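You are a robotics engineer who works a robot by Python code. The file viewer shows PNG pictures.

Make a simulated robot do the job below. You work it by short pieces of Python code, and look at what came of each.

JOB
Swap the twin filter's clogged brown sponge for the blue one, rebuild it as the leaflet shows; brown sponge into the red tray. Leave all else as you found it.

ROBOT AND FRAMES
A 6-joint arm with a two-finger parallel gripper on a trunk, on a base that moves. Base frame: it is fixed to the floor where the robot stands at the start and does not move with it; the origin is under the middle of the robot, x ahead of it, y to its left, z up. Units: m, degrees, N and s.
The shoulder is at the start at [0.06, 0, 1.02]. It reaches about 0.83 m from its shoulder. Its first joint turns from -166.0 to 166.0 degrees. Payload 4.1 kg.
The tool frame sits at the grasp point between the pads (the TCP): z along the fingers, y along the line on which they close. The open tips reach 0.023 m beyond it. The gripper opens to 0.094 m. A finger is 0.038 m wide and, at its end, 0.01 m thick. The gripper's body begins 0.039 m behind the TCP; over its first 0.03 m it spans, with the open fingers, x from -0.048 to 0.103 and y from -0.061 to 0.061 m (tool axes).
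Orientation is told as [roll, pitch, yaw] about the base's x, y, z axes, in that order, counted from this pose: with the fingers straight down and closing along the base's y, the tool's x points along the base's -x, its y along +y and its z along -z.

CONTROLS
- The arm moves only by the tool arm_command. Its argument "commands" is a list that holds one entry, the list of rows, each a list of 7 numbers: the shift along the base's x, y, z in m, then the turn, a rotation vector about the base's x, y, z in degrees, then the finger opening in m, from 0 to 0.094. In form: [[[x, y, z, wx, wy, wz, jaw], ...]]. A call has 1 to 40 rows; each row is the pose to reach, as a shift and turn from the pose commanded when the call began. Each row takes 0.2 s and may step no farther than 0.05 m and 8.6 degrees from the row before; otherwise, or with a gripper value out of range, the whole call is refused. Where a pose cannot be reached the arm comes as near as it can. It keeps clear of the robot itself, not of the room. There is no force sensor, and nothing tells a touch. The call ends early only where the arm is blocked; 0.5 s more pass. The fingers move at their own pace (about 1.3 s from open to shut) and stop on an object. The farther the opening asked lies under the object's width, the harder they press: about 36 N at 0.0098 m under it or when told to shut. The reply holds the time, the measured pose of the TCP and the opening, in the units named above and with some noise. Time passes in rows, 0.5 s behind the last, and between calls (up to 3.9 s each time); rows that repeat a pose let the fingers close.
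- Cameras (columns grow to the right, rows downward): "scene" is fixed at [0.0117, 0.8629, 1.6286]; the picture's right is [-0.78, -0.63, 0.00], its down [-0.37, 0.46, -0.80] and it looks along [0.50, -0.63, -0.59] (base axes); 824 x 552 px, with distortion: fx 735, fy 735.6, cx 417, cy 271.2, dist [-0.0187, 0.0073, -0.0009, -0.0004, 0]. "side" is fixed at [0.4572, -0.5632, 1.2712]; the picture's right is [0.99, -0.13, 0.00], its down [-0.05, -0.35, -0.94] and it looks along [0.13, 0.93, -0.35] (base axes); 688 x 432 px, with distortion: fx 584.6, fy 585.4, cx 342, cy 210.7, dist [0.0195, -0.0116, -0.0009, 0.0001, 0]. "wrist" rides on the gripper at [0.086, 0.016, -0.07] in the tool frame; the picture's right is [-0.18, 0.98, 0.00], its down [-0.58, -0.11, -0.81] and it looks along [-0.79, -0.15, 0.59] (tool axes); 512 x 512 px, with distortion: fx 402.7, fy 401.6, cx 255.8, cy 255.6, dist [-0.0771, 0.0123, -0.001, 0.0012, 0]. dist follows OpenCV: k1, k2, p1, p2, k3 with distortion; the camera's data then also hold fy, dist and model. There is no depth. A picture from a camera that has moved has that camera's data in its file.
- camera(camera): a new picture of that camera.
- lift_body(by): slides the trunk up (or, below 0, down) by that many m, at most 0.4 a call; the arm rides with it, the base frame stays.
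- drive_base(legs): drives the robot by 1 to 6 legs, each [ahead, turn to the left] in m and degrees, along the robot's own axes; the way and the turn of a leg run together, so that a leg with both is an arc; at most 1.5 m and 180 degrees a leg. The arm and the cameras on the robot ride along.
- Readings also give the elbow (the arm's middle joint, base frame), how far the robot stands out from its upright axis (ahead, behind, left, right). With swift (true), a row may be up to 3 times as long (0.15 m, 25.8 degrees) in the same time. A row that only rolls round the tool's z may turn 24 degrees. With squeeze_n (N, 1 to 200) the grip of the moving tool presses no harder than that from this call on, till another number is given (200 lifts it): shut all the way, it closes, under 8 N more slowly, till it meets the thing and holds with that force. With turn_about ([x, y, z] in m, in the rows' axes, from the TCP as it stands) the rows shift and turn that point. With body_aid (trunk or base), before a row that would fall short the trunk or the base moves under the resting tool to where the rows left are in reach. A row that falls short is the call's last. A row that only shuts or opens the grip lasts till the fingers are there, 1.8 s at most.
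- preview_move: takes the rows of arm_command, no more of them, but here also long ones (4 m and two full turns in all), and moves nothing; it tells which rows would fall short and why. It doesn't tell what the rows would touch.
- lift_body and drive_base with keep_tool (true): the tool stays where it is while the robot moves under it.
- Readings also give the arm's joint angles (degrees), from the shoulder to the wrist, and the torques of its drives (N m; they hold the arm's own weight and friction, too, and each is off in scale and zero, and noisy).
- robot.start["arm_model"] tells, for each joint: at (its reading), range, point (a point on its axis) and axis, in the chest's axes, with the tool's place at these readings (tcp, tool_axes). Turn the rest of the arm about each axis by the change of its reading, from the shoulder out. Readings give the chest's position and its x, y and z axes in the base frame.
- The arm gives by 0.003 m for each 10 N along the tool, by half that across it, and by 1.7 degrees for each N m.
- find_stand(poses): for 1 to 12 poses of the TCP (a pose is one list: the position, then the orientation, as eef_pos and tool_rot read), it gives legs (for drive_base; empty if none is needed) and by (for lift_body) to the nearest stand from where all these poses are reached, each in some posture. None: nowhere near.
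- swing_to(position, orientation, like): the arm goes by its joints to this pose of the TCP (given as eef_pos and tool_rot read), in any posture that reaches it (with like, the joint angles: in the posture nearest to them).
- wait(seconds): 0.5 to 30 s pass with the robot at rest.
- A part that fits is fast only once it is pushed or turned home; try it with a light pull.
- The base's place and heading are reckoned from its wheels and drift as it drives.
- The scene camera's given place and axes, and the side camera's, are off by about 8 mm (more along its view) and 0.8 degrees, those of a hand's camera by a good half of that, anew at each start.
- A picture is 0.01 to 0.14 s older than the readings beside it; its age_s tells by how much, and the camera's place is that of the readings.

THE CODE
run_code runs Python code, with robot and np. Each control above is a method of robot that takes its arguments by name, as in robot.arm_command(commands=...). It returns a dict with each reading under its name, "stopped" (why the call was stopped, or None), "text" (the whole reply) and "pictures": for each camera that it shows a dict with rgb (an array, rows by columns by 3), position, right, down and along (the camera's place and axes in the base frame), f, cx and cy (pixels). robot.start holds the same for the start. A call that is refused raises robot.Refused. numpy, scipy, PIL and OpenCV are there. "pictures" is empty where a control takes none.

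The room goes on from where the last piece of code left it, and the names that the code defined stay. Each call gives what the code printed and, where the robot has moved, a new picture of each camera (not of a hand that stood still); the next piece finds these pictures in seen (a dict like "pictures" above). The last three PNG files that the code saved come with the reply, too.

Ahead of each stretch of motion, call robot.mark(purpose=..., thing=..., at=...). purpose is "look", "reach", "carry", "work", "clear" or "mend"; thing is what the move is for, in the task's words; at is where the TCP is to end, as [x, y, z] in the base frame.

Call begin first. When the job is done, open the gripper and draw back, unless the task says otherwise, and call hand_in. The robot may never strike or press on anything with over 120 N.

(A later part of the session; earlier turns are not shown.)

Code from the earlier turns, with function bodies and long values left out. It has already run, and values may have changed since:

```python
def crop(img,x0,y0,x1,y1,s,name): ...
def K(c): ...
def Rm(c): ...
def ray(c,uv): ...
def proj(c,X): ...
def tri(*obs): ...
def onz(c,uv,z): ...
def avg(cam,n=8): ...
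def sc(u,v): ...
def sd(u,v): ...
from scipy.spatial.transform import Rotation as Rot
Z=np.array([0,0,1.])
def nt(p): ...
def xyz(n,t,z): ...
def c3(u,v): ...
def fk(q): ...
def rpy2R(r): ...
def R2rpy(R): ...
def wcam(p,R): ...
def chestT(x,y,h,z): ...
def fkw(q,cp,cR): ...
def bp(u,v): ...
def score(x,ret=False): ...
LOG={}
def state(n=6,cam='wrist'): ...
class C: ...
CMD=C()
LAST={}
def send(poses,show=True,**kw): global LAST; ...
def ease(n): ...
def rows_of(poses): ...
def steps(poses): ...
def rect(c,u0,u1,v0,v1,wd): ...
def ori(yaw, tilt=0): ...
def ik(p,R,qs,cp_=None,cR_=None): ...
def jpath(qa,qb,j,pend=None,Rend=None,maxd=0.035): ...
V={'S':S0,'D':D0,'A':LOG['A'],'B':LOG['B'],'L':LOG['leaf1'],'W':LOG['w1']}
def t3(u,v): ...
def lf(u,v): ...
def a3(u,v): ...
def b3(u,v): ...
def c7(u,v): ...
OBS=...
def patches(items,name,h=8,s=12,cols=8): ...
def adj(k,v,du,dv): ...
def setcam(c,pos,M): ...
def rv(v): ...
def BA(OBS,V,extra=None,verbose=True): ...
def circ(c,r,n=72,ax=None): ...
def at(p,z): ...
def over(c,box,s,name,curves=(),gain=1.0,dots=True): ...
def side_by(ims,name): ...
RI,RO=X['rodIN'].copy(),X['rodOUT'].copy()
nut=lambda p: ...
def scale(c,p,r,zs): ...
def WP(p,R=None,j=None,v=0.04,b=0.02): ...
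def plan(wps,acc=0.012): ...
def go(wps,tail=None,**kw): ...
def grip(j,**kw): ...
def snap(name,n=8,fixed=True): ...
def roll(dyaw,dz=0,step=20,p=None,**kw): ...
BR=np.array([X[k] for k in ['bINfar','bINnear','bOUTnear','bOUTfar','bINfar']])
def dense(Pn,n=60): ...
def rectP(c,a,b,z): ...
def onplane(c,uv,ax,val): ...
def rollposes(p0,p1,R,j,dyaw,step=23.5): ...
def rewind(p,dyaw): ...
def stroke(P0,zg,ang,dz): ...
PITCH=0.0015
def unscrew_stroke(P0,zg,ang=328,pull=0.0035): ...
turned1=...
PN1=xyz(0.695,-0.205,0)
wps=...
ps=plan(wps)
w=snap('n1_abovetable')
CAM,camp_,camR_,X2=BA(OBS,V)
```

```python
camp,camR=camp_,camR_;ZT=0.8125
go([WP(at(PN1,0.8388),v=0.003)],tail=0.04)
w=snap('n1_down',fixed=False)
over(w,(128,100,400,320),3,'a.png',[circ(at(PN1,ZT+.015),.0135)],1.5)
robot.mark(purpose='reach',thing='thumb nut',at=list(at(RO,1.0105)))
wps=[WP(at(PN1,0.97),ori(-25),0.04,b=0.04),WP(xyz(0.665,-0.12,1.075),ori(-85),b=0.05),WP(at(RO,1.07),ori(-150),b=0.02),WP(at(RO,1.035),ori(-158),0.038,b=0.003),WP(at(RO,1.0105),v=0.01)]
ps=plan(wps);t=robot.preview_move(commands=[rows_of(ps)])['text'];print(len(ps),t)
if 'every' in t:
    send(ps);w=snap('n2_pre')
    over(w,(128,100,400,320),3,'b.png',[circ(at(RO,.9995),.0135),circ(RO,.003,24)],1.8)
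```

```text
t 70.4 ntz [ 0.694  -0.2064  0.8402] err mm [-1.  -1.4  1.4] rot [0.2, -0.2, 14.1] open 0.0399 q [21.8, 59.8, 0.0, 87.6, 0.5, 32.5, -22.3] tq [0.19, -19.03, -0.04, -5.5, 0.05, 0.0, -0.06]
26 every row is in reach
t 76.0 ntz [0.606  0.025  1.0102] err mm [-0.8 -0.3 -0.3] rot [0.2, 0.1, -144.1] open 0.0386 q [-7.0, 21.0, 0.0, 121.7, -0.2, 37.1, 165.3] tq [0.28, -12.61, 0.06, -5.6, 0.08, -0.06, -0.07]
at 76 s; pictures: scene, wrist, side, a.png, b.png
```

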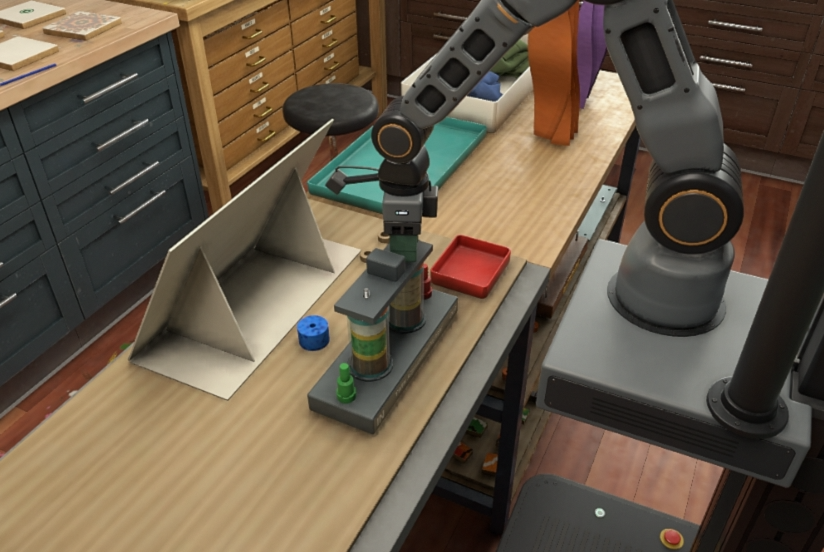

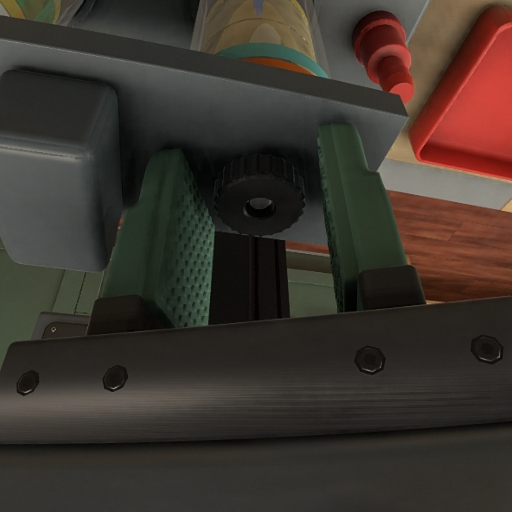

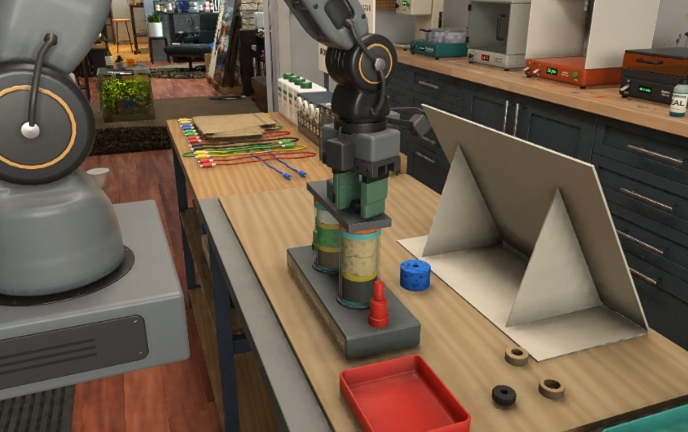

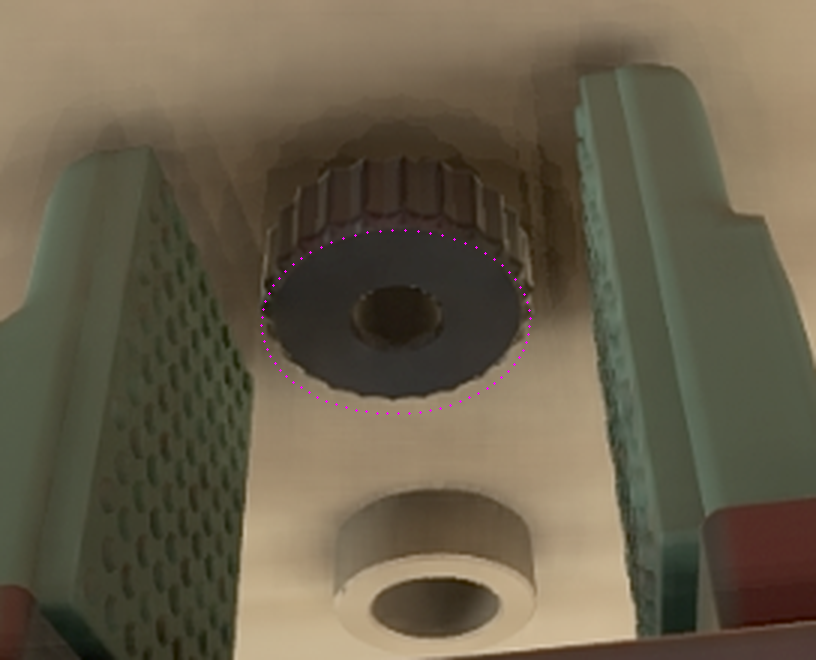

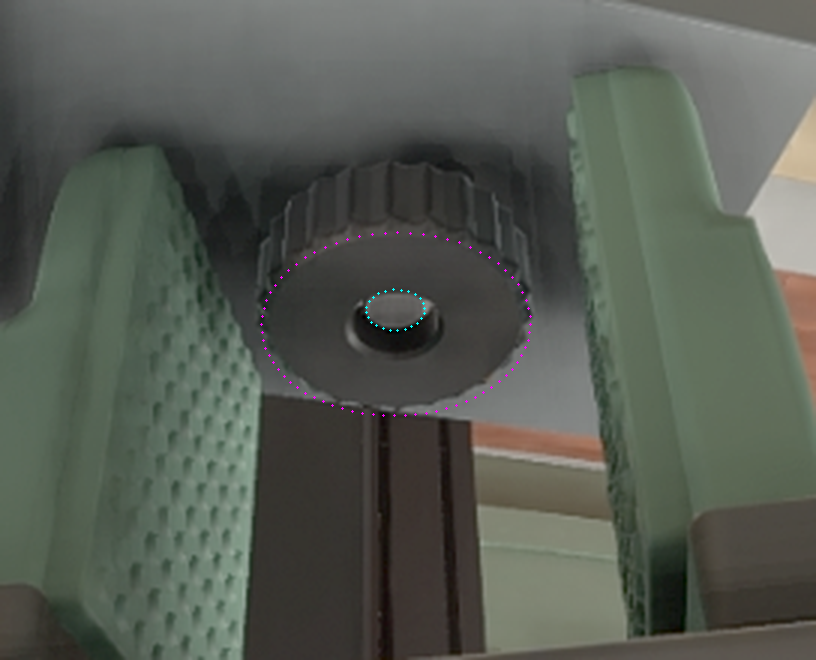

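```python
ZT=0.8117
def rollposes(p0,p1,R,j,dyaw,step=23.9):
    n=int(np.ceil(abs(dyaw)/step));return [(p0+(p1-p0)*s,Rot.from_euler('z',dyaw*s,degrees=True).as_matrix()@R,j) for s in np.linspace(0,1,n+1)[1:]]
robot.mark(purpose='work',thing='thumb nut',at=list(at(RO,1.017)))
turned2=0;A=334
p=at(RO,1.0105);grip(0.0,squeeze_n=25)
for i in range(4):
    p1=at(RO,1.0105+PITCH*(turned2+A)/360)
    ps=rollposes(CMD.p,p1,CMD.R,0.0,A);R=ps[-1][1];turned2+=A
    if i<3:
        ps+=[(p1,R,0.036)]+rollposes(p1,p1,R,0.036,-A);ps.append((p1,ps[-1][1],0.0))
    else: ps.append((p1+0.0035*Z,R,0.0))
    send(ps)
w=snap('n2_s4')
side_by([over(LOG[k],(215,120,310,245),5,None,[],2.4) for k in ('n2_pre','n2_s4')],'a.png')
over(w['D'],(310,140,420,260),8,'b.png',[],1.3)
```

```text
t 77.3 ntz [0.6056 0.0249 1.01  ] err mm [-1.2 -0.4 -0.5] rot [0.2, 0.2, -144.1] open 0.0268 q [-7.0, 21.0, 0.0, 121.8, -0.2, 37.0, 165.3] tq [0.47, -12.73, -0.24, -5.69, 0.14, 0.0, -0.06]
t 85.1 ntz [0.6076 0.0249 1.0115] err mm [ 0.8 -0.5 -0.4] rot [0.2, -0.1, -144.2] open 0.0265 q [-7.1, 21.2, 0.0, 121.2, -0.4, 37.6, 165.5] tq [0.28, -12.93, 0.02, -5.66, 0.05, -0.18, -0.03]
t 92.4 ntz [0.6069 0.025  1.0134] err mm [ 0.1 -0.3  0.1] rot [-0.3, -0.1, -144.3] open 0.0267 q [-6.9, 20.8, 0.0, 121.3, 0.3, 38.0, 165.0] tq [0.38, -12.51, -0.16, -6.05, -0.09, 0.0, 0.03]
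t 100.3 ntz [0.6067 0.0244 1.0151] err mm [-0.  -0.9  0.4] rot [-0.1, -0.1, -144.0] open 0.0267 q [-7.0, 20.8, 0.0, 121.2, 0.0, 38.1, 165.0] tq [0.01, -12.9, 0.08, -6.01, 0.13, 0.04, -0.09]
t 103.7 ntz [0.6074 0.0247 1.0157] err mm [ 0.6 -0.6 -3.9] rot [-0.1, -0.1, -170.2] open 0.0265 q [-6.9, 20.5, 0.0, 121.3, 0.0, 38.3, -169.0] tq [0.14, -19.19, 0.05, -9.46, 0.16, 0.01, -0.08]
at 104 s; pictures: scene, wrist, side, a.png, b.png
```

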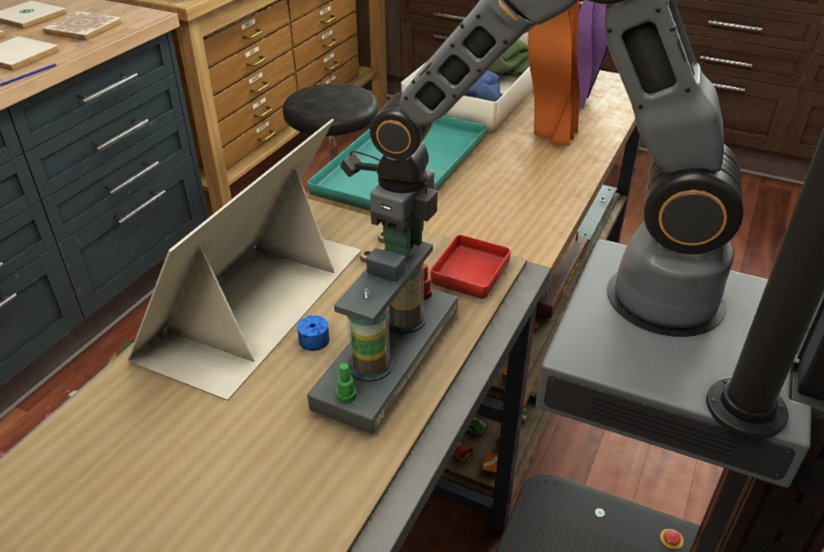

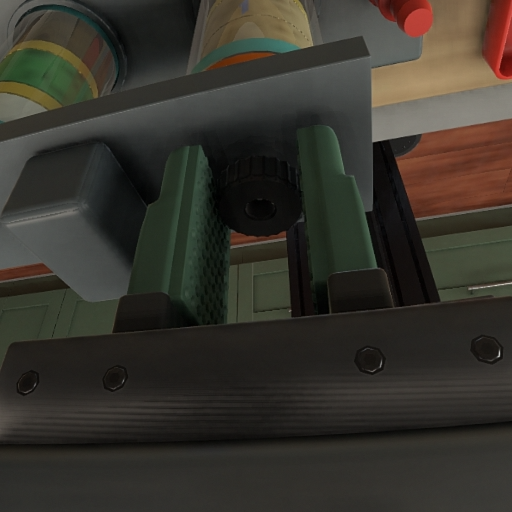

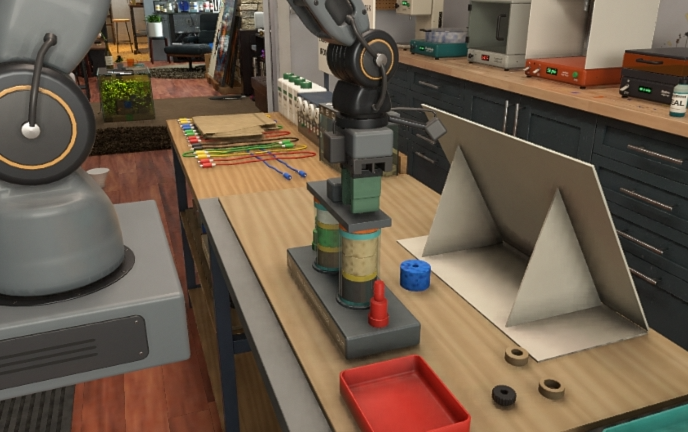

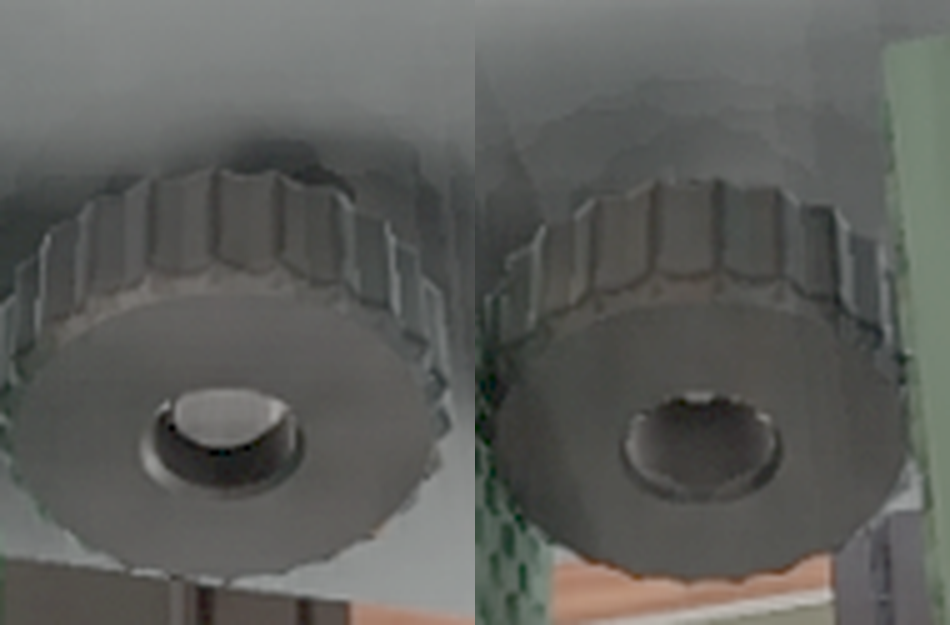

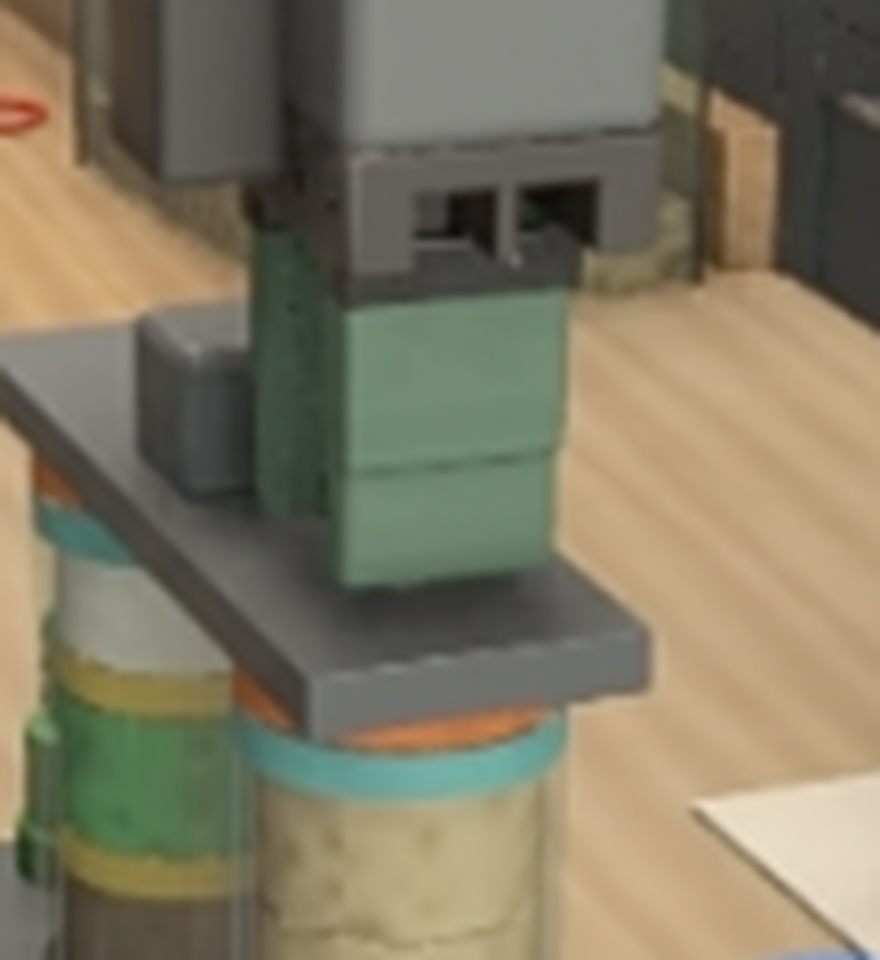

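```python
zg=1.0105+PITCH*turned2/360;p=at(RO,zg)
ps=rewind(p,-A);R=ps[-1][1];ps.append((p,R,0.0));send(ps,show=False)
p1=p+(PITCH*215/360+0.0005)*Z;ps=rollposes(p,p1,R,0.0,215);ps.append((p1+0.0035*Z,ps[-1][1],0.0));r=send(ps);turned2+=215
w=snap('n2_s5')
side_by([over(LOG[k],(215,120,310,245),5,None,[],2.4) for k in ('n2_s4','n2_s5')],'a.png')
```

```text
t 111.6 ntz [0.6068 0.025  1.0223] err mm [-0.  -0.4  1.3] rot [0.1, 0.2, 71.0] open 0.0264 q [-7.0, 19.9, 0.0, 121.0, -0.1, 39.3, -49.9] tq [-0.41, -12.75, -0.13, -7.15, 0.03, -0.25, 0.01]
at 112 s; pictures: scene, wrist, side, a.png
```

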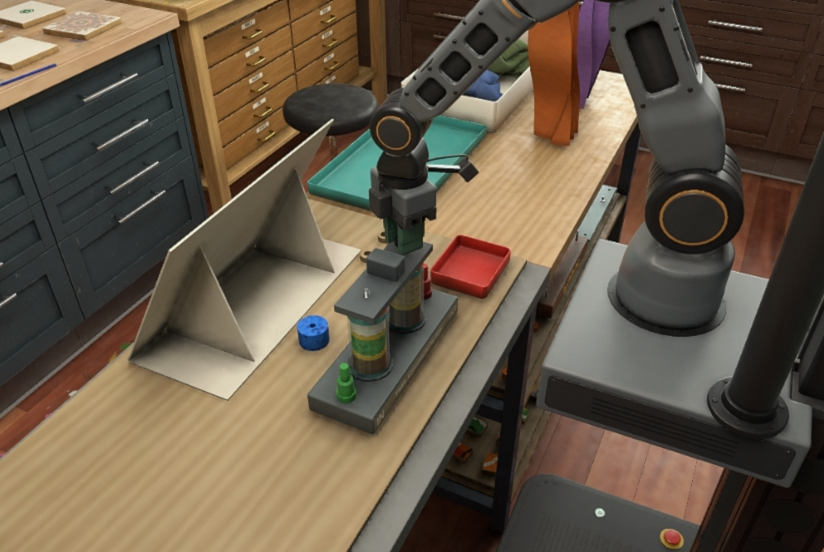

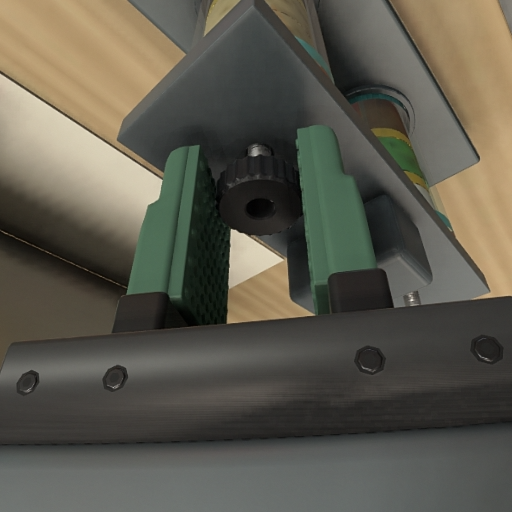

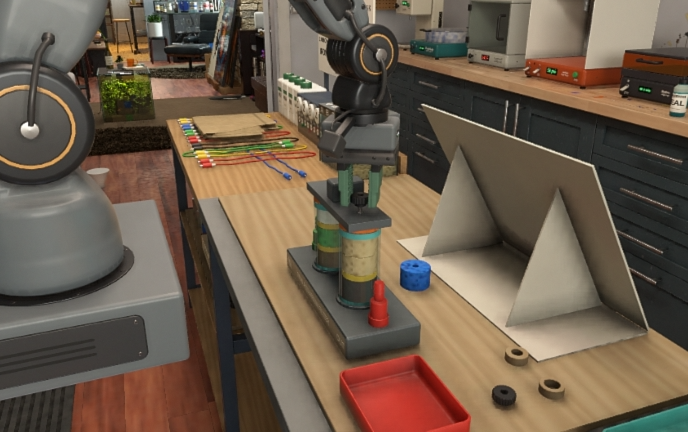

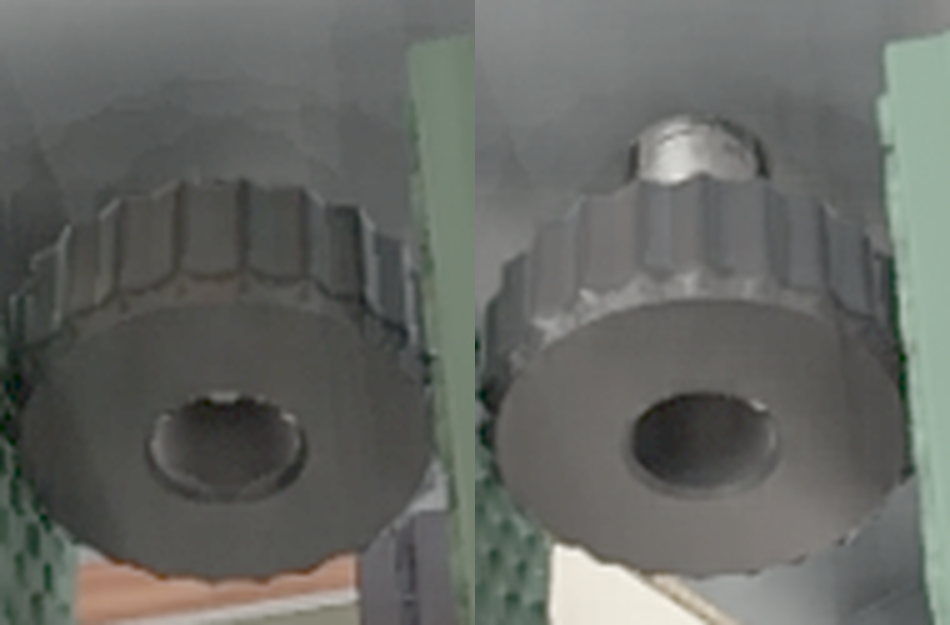

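```python
PN2=xyz(0.695,-0.14,0);ZN=0.8382
robot.mark(purpose='carry',thing='thumb nut',at=list(at(PN2,ZN)))
go([WP(at(RO,1.06),v=0.02,b=0.02),WP(xyz(0.68,-0.13,1.05),ori(20),b=0.05),WP(at(PN2,0.93),ori(0),b=0.03),WP(at(PN2,0.855),v=0.03,b=0.005),WP(at(PN2,ZN),v=0.006)],tail=0.04)
w=snap('n2_down',fixed=False)
over(w,(128,100,400,320),3,'a.png',[circ(at(PN2,ZT+.015),.0135)],1.5)
RO=X2['rodOUT'].copy();RI=X2['rodIN'].copy();FT=(RI-RO)/np.linalg.norm(RI-RO);FT[2]=0;FN=np.cross(FT,Z);MID=(RI+RO)/2;FY=np.degrees(np.arctan2(FN[1],FN[0]))-14
robot.mark(purpose='reach',thing='bridge',at=list(at(MID,1.011)))
go([WP(at(PN2,0.93),b=0.03),WP(xyz(0.68,-0.12,1.07),None,0.05,b=0.05),WP(at(MID,1.085),ori(FY),b=0.02),WP(at(MID,1.06),v=0.02)])
w=snap('br_above')
over(w,(0,0,512,320),3,'b.png',[circ(RI,.003,24),circ(RO,.003,24),dense(BR)],1.6)
```

```text
t 115.6 ntz [ 0.6947 -0.1412  0.8397] err mm [-0.3 -1.2  1.5] rot [0.2, 0.0, 13.8] open 0.0405 q [14.4, 57.7, 0.0, 92.8, 0.3, 29.5, -14.6] tq [0.21, -19.53, 0.03, -4.81, 0.07, -0.01, -0.03]
t 119.1 ntz [0.6085 0.082  1.0598] err mm [ 0.  -1.1 -0.2] rot [-0.1, -0.1, 12.2] open 0.0507 q [-15.4, 16.6, 0.0, 117.2, -0.1, 46.0, 17.2] tq [0.38, -12.28, -0.06, -6.4, 0.16, -0.08, -0.04]
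at 119 s; pictures: scene, wrist, side, a.png, b.png
```

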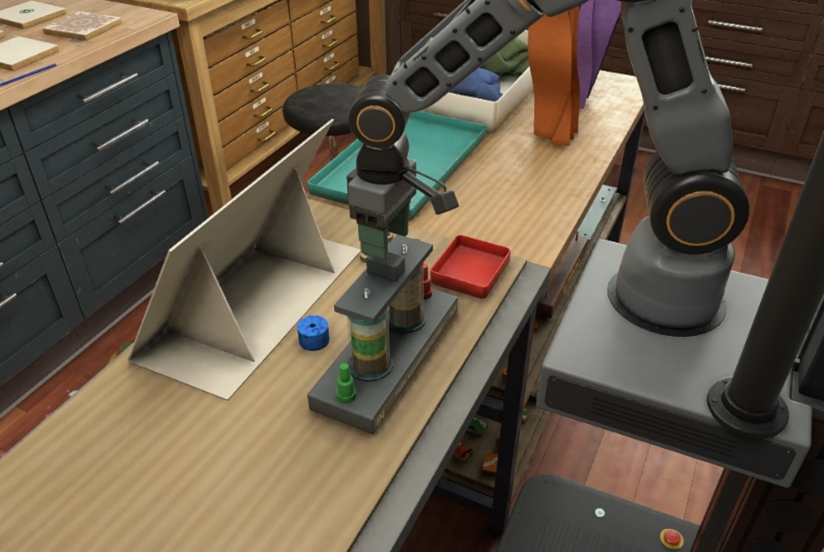

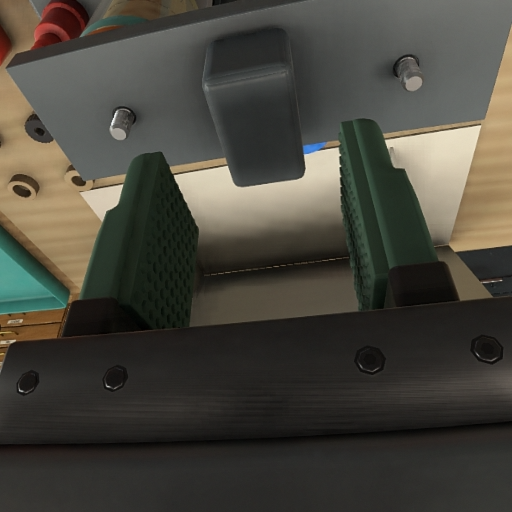

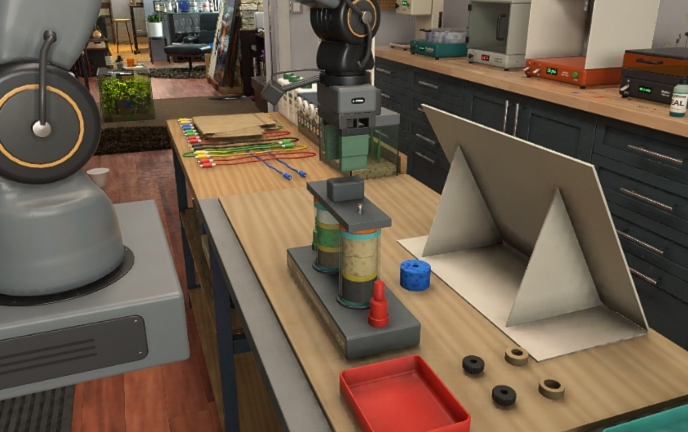

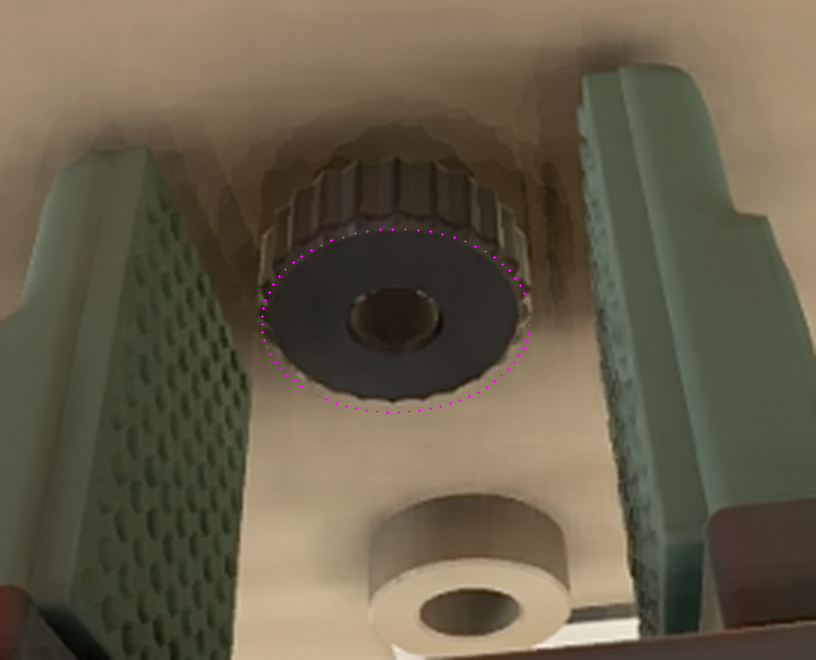

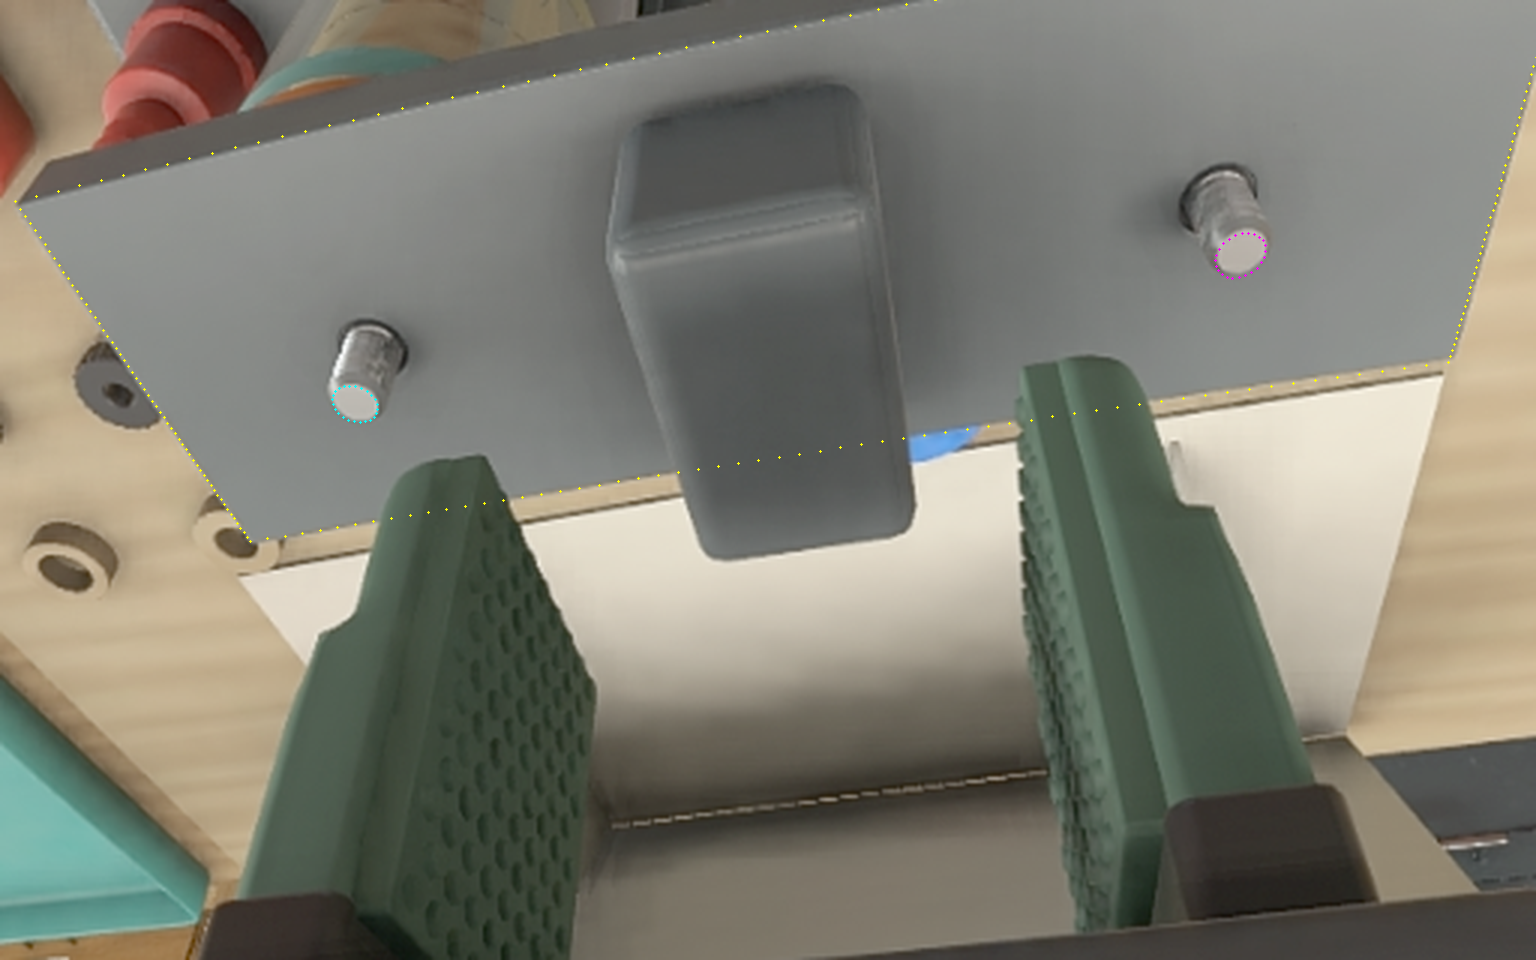

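```python
ZBR=1.011
go([WP(at(MID,ZBR),None,0.044,v=0.02)],tail=0.0,squeeze_n=35)
w0=snap('br_grip')
robot.mark(purpose='carry',thing='bridge',at=list(xyz(0.735,0.31,0.85)))
go([WP(at(MID,ZBR+0.005),v=0.003)])
w=snap('br_lift')
side_by([over(w0['D'],(290,150,410,320),5,None,[],1.3),over(w['D'],(290,150,410,320),5,None,[],1.3)],'a.png')
```

```text
t 121.2 ntz [0.608  0.081  1.0103] err mm [-0.5 -2.1 -0.7] rot [-0.1, 0.0, 12.2] open 0.0298 q [-15.3, 22.9, 0.0, 118.5, -0.1, 38.6, 17.2] tq [0.08, -13.02, -0.13, -5.89, -0.09, 0.12, 0.08]
t 122.1 ntz [0.6082 0.0826 1.0168] err mm [-0.4 -0.5  0.8] rot [-0.1, 0.1, 12.2] open 0.0298 q [-15.3, 22.3, 0.0, 118.4, -0.2, 39.5, 17.3] tq [0.37, -14.2, -0.18, -6.75, 0.05, 0.14, -0.02]
at 122 s; pictures: scene, wrist, side, a.png
```

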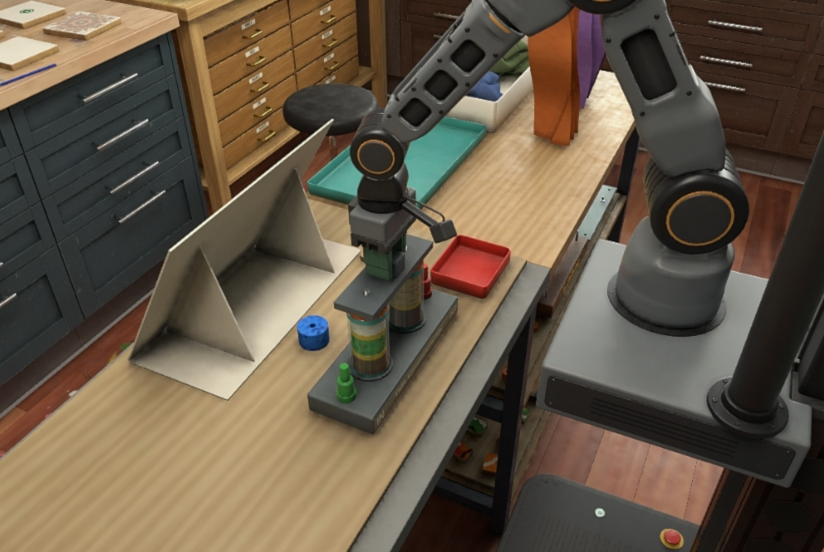

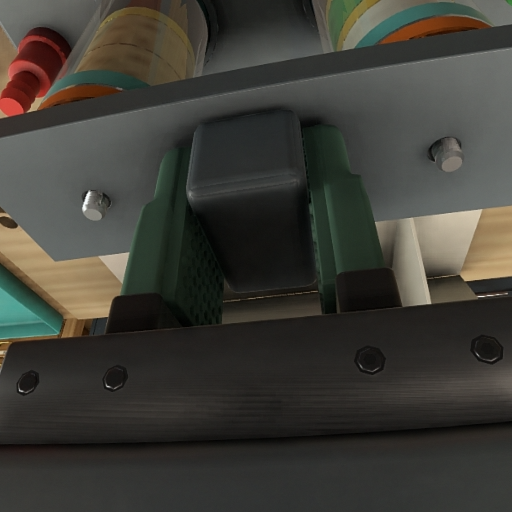

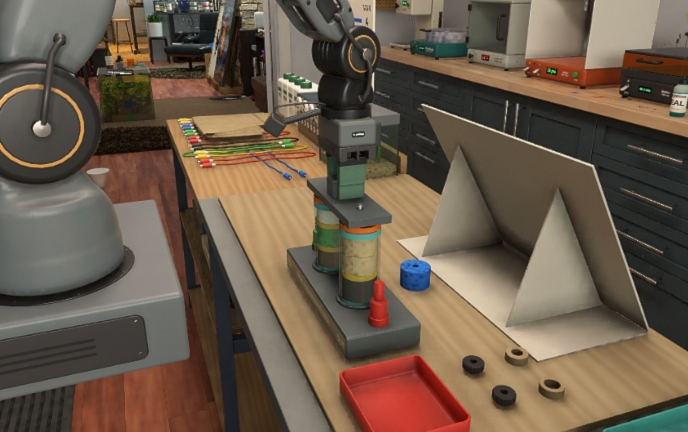

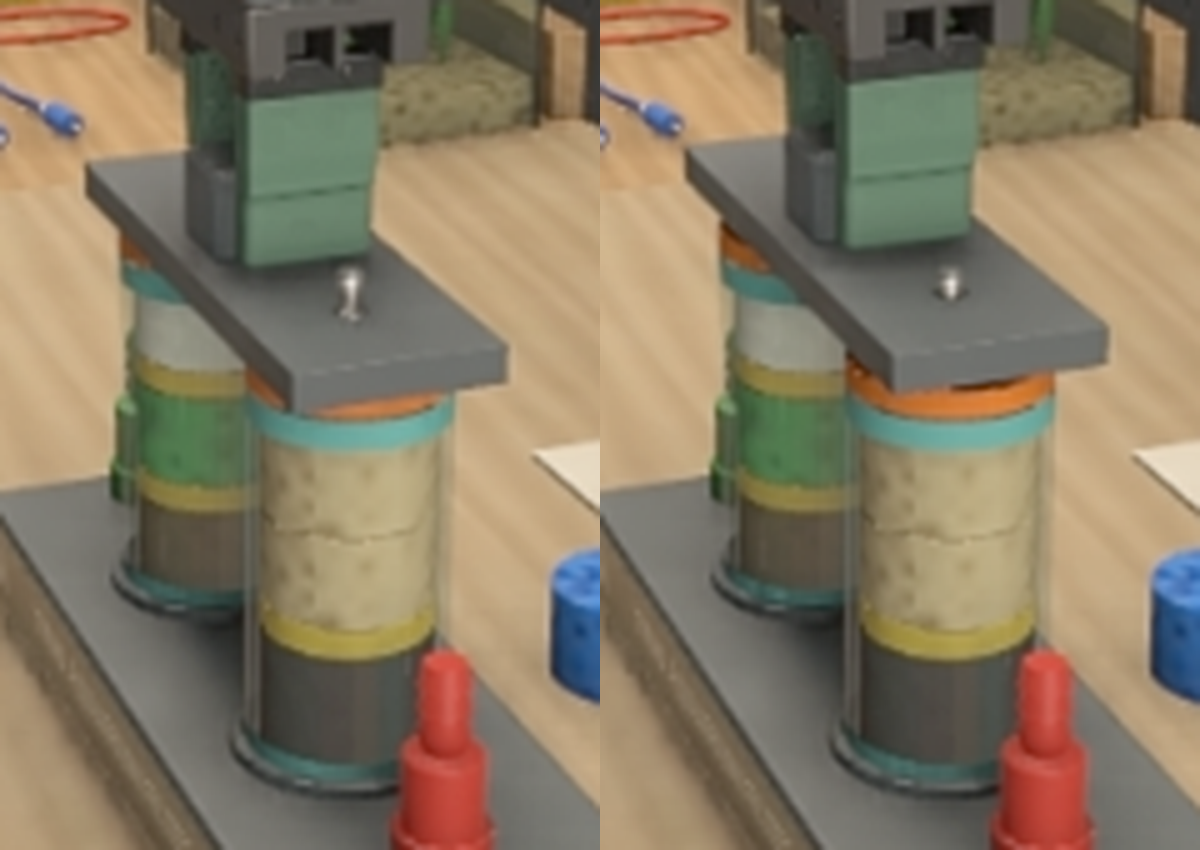

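```python
PBR=xyz(0.735,0.315,0);ZBRT=ZT+0.037
ps=plan([WP(at(MID,1.04),v=0.012,b=0.002),WP(at(MID,1.07),b=0.02),WP(xyz(0.72,0.29,1.06),b=0.05),WP(at(PBR,0.96),b=0.03),WP(at(PBR,0.875),v=0.03,b=0.005),WP(at(PBR,ZBRT+0.004),v=0.008)])
t=robot.preview_move(commands=[rows_of(ps)])['text'];print(len(ps),t)
send(ps);w=snap('br_low')
over(w['S'],(150,280,420,480),5,'a.png',[],1.2)
zs=np.arange(.84,1.001,.01)
side_by([over(w['D'],(305,170,395,320),7,None,[scale(CAM['D'],RI,.025,zs),scale(CAM['D'],RO,.028,zs),circ(at(RO,.974),.028),circ(at(RO,.848),.032)],1.3),over(w['S'],(330,270,410,390),9,None,[scale(CAM['S'],RI,.025,zs),circ(at(RI,.974),.028)],1.3)],'b.png')
```

```text
19 every row is in reach
t 126.2 ntz [0.7347 0.3147 0.8529] err mm [-0.3 -0.3  0.2] rot [-0.1, 0.1, 12.2] open 0.0298 q [-33.6, 76.2, 0.0, 49.1, -0.1, 54.9, 35.5] tq [0.31, -24.52, -0.04, -7.74, 0.02, -0.08, -0.02]
at 126 s; pictures: scene, wrist, side, a.png, b.png
```

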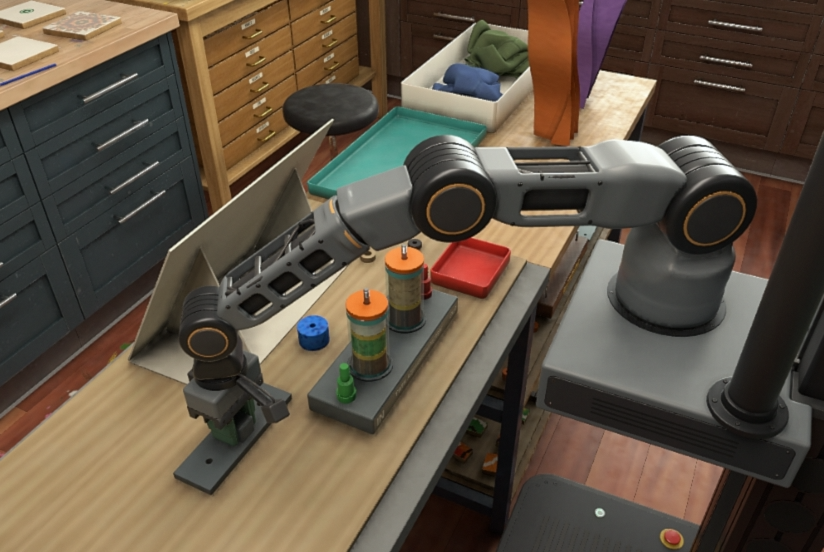

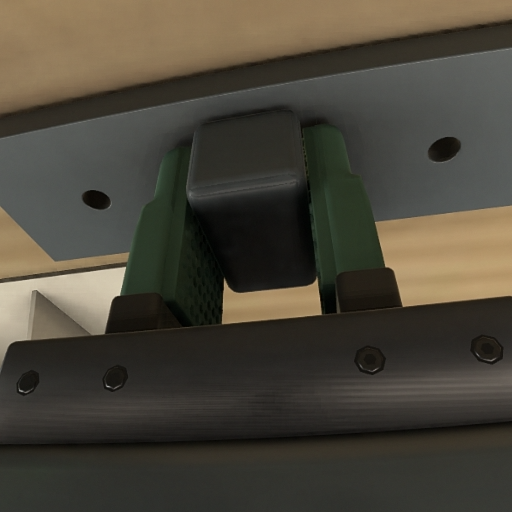

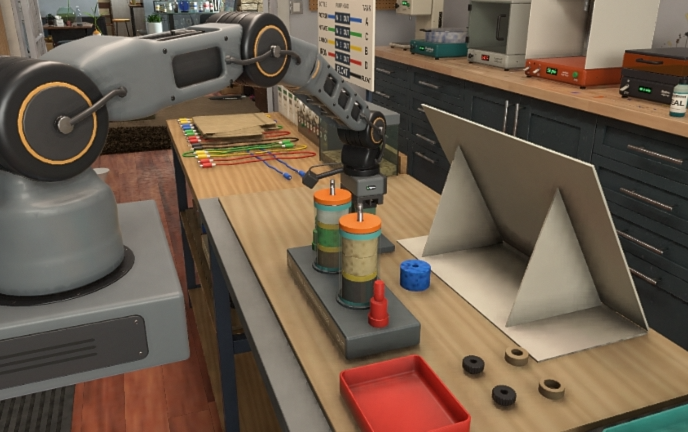

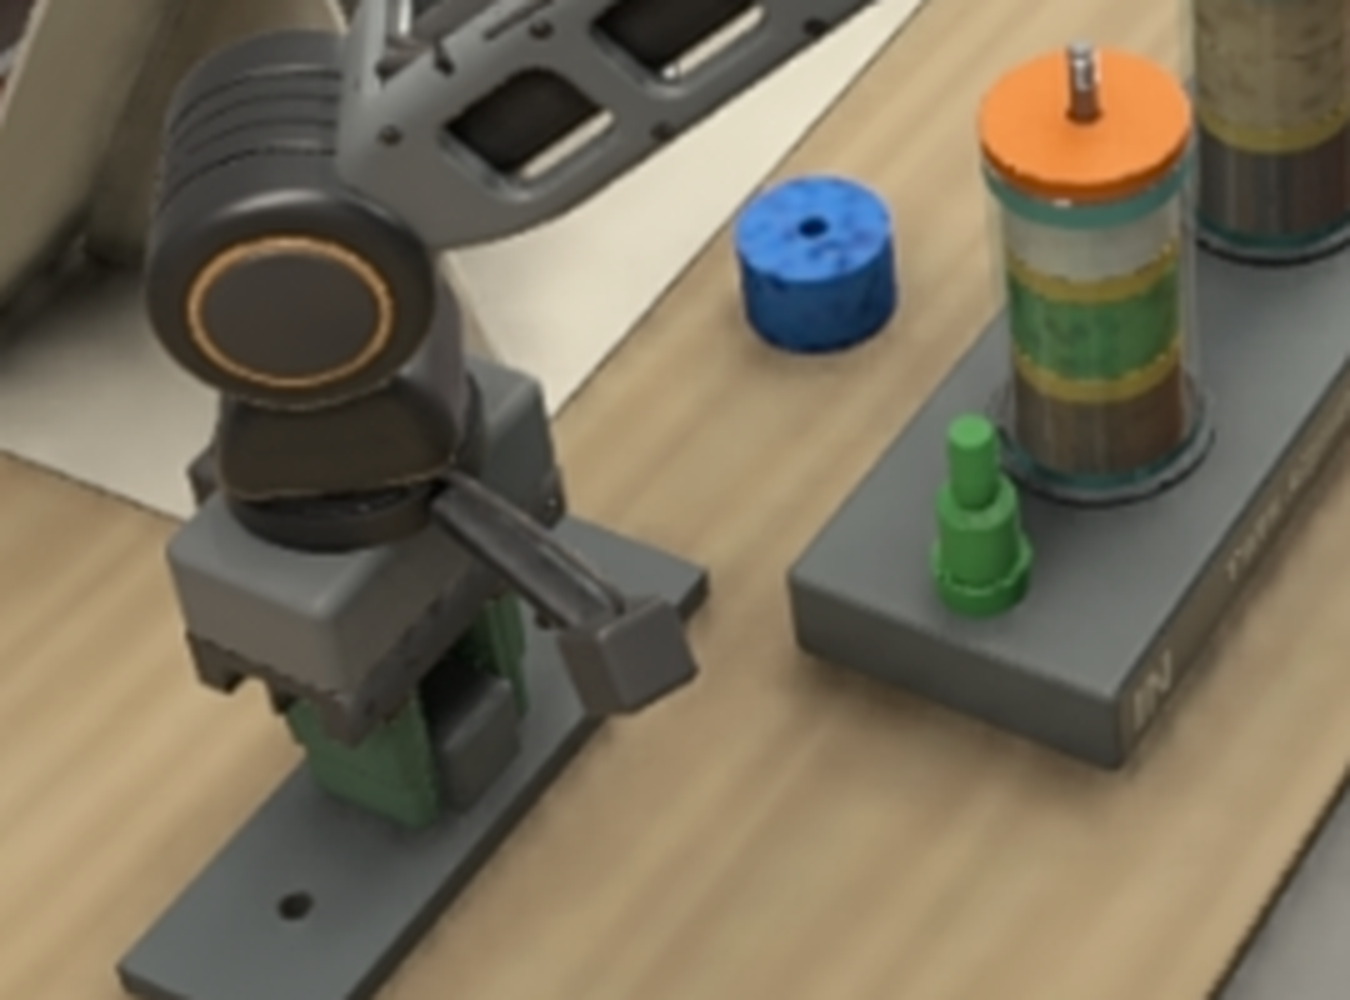

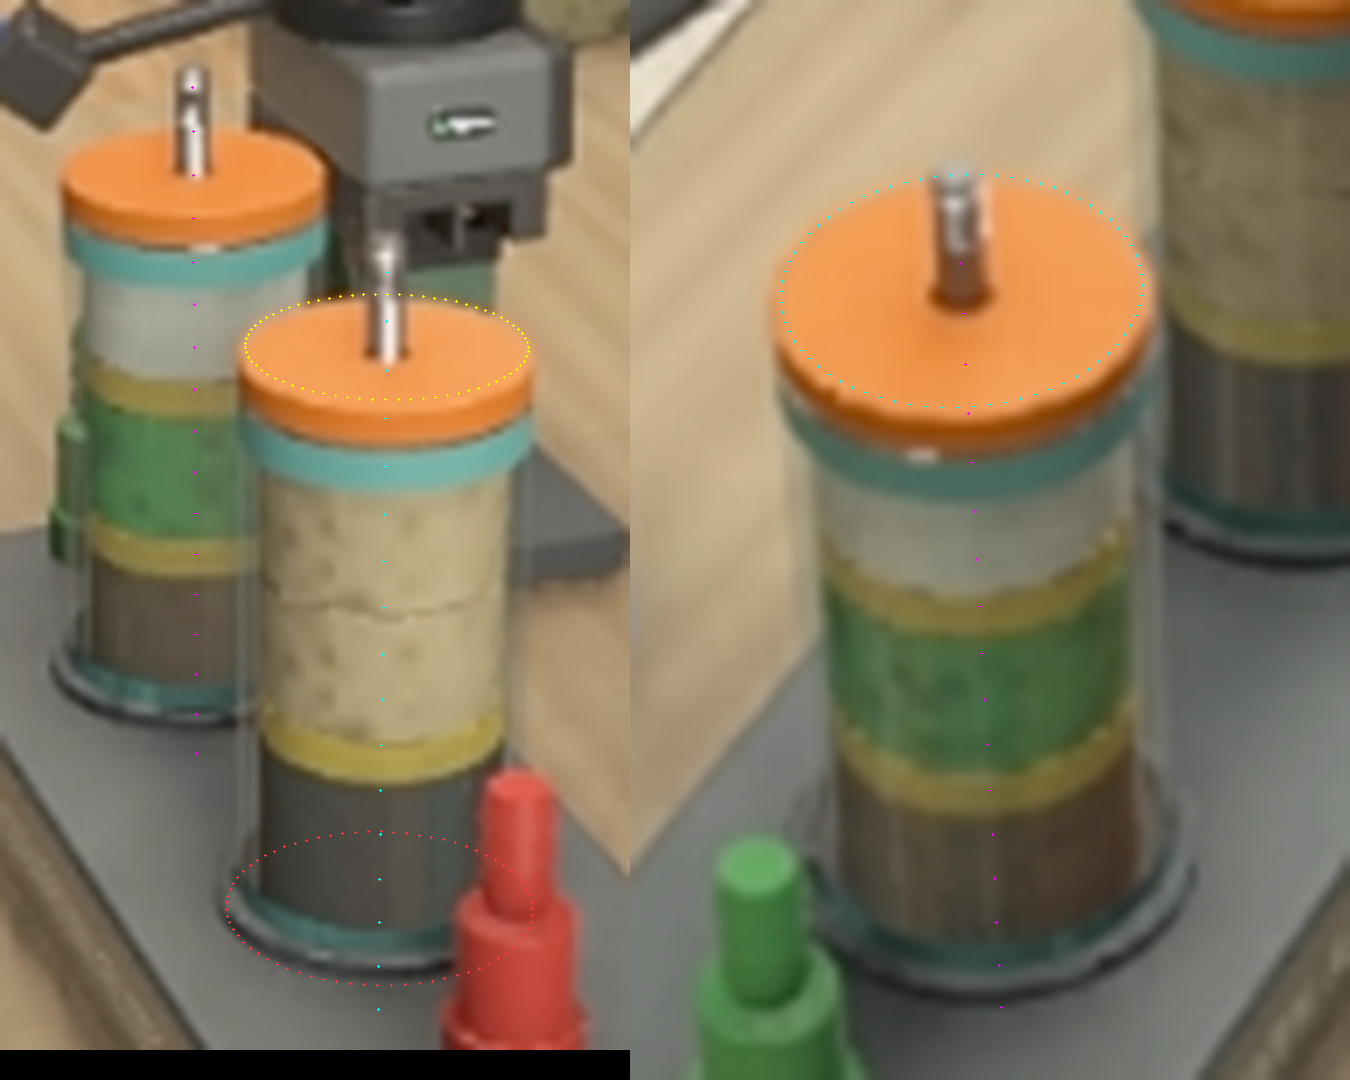

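```python
ZBRT=0.849
go([WP(at(PBR,ZBRT),v=0.003)],tail=0.046)
w=snap('br_down',fixed=False)
robot.mark(purpose='reach',thing='orange cap',at=list(at(RI,0.989)))
go([WP(at(PBR,0.93),b=0.03),WP(xyz(0.70,0.27,1.06),ori(0),0.07,b=0.05),WP(at(RI,1.06),None,0.078,b=0.015),WP(at(RI,1.03),v=0.02)])
w=snap('cap_above')
side_by([over(LOG[k],(0,0,512,320),1,None,[],1.5) for k in ('br_low','br_down')],'a.png')
over(w,(110,0,420,260),4,'b.png',[circ(RI,.003,24),circ(at(RI,.9725),.0295),circ(at(RI,.9645),.0295),circ(at(RI,.9725),.005,24)],1.2)
```

```text
t 127.3 ntz [0.7348 0.3154 0.8496] err mm [-0.2  0.4  0.6] rot [-0.1, 0.1, 12.2] open 0.046 q [-33.6, 76.5, 0.0, 49.0, -0.1, 54.6, 35.5] tq [0.3, -22.24, 0.13, -7.5, 0.02, 0.07, -0.03]
t 130.5 ntz [0.6112 0.1404 1.0315] err mm [ 1.  -0.6  1.5] rot [0.2, 0.3, 13.8] open 0.0783 q [-22.8, 23.3, 0.0, 113.5, 0.3, 43.4, 22.8] tq [0.22, -14.41, 0.04, -6.34, 0.04, 0.09, -0.03]
at 131 s; pictures: scene, wrist, side, a.png, b.png
```

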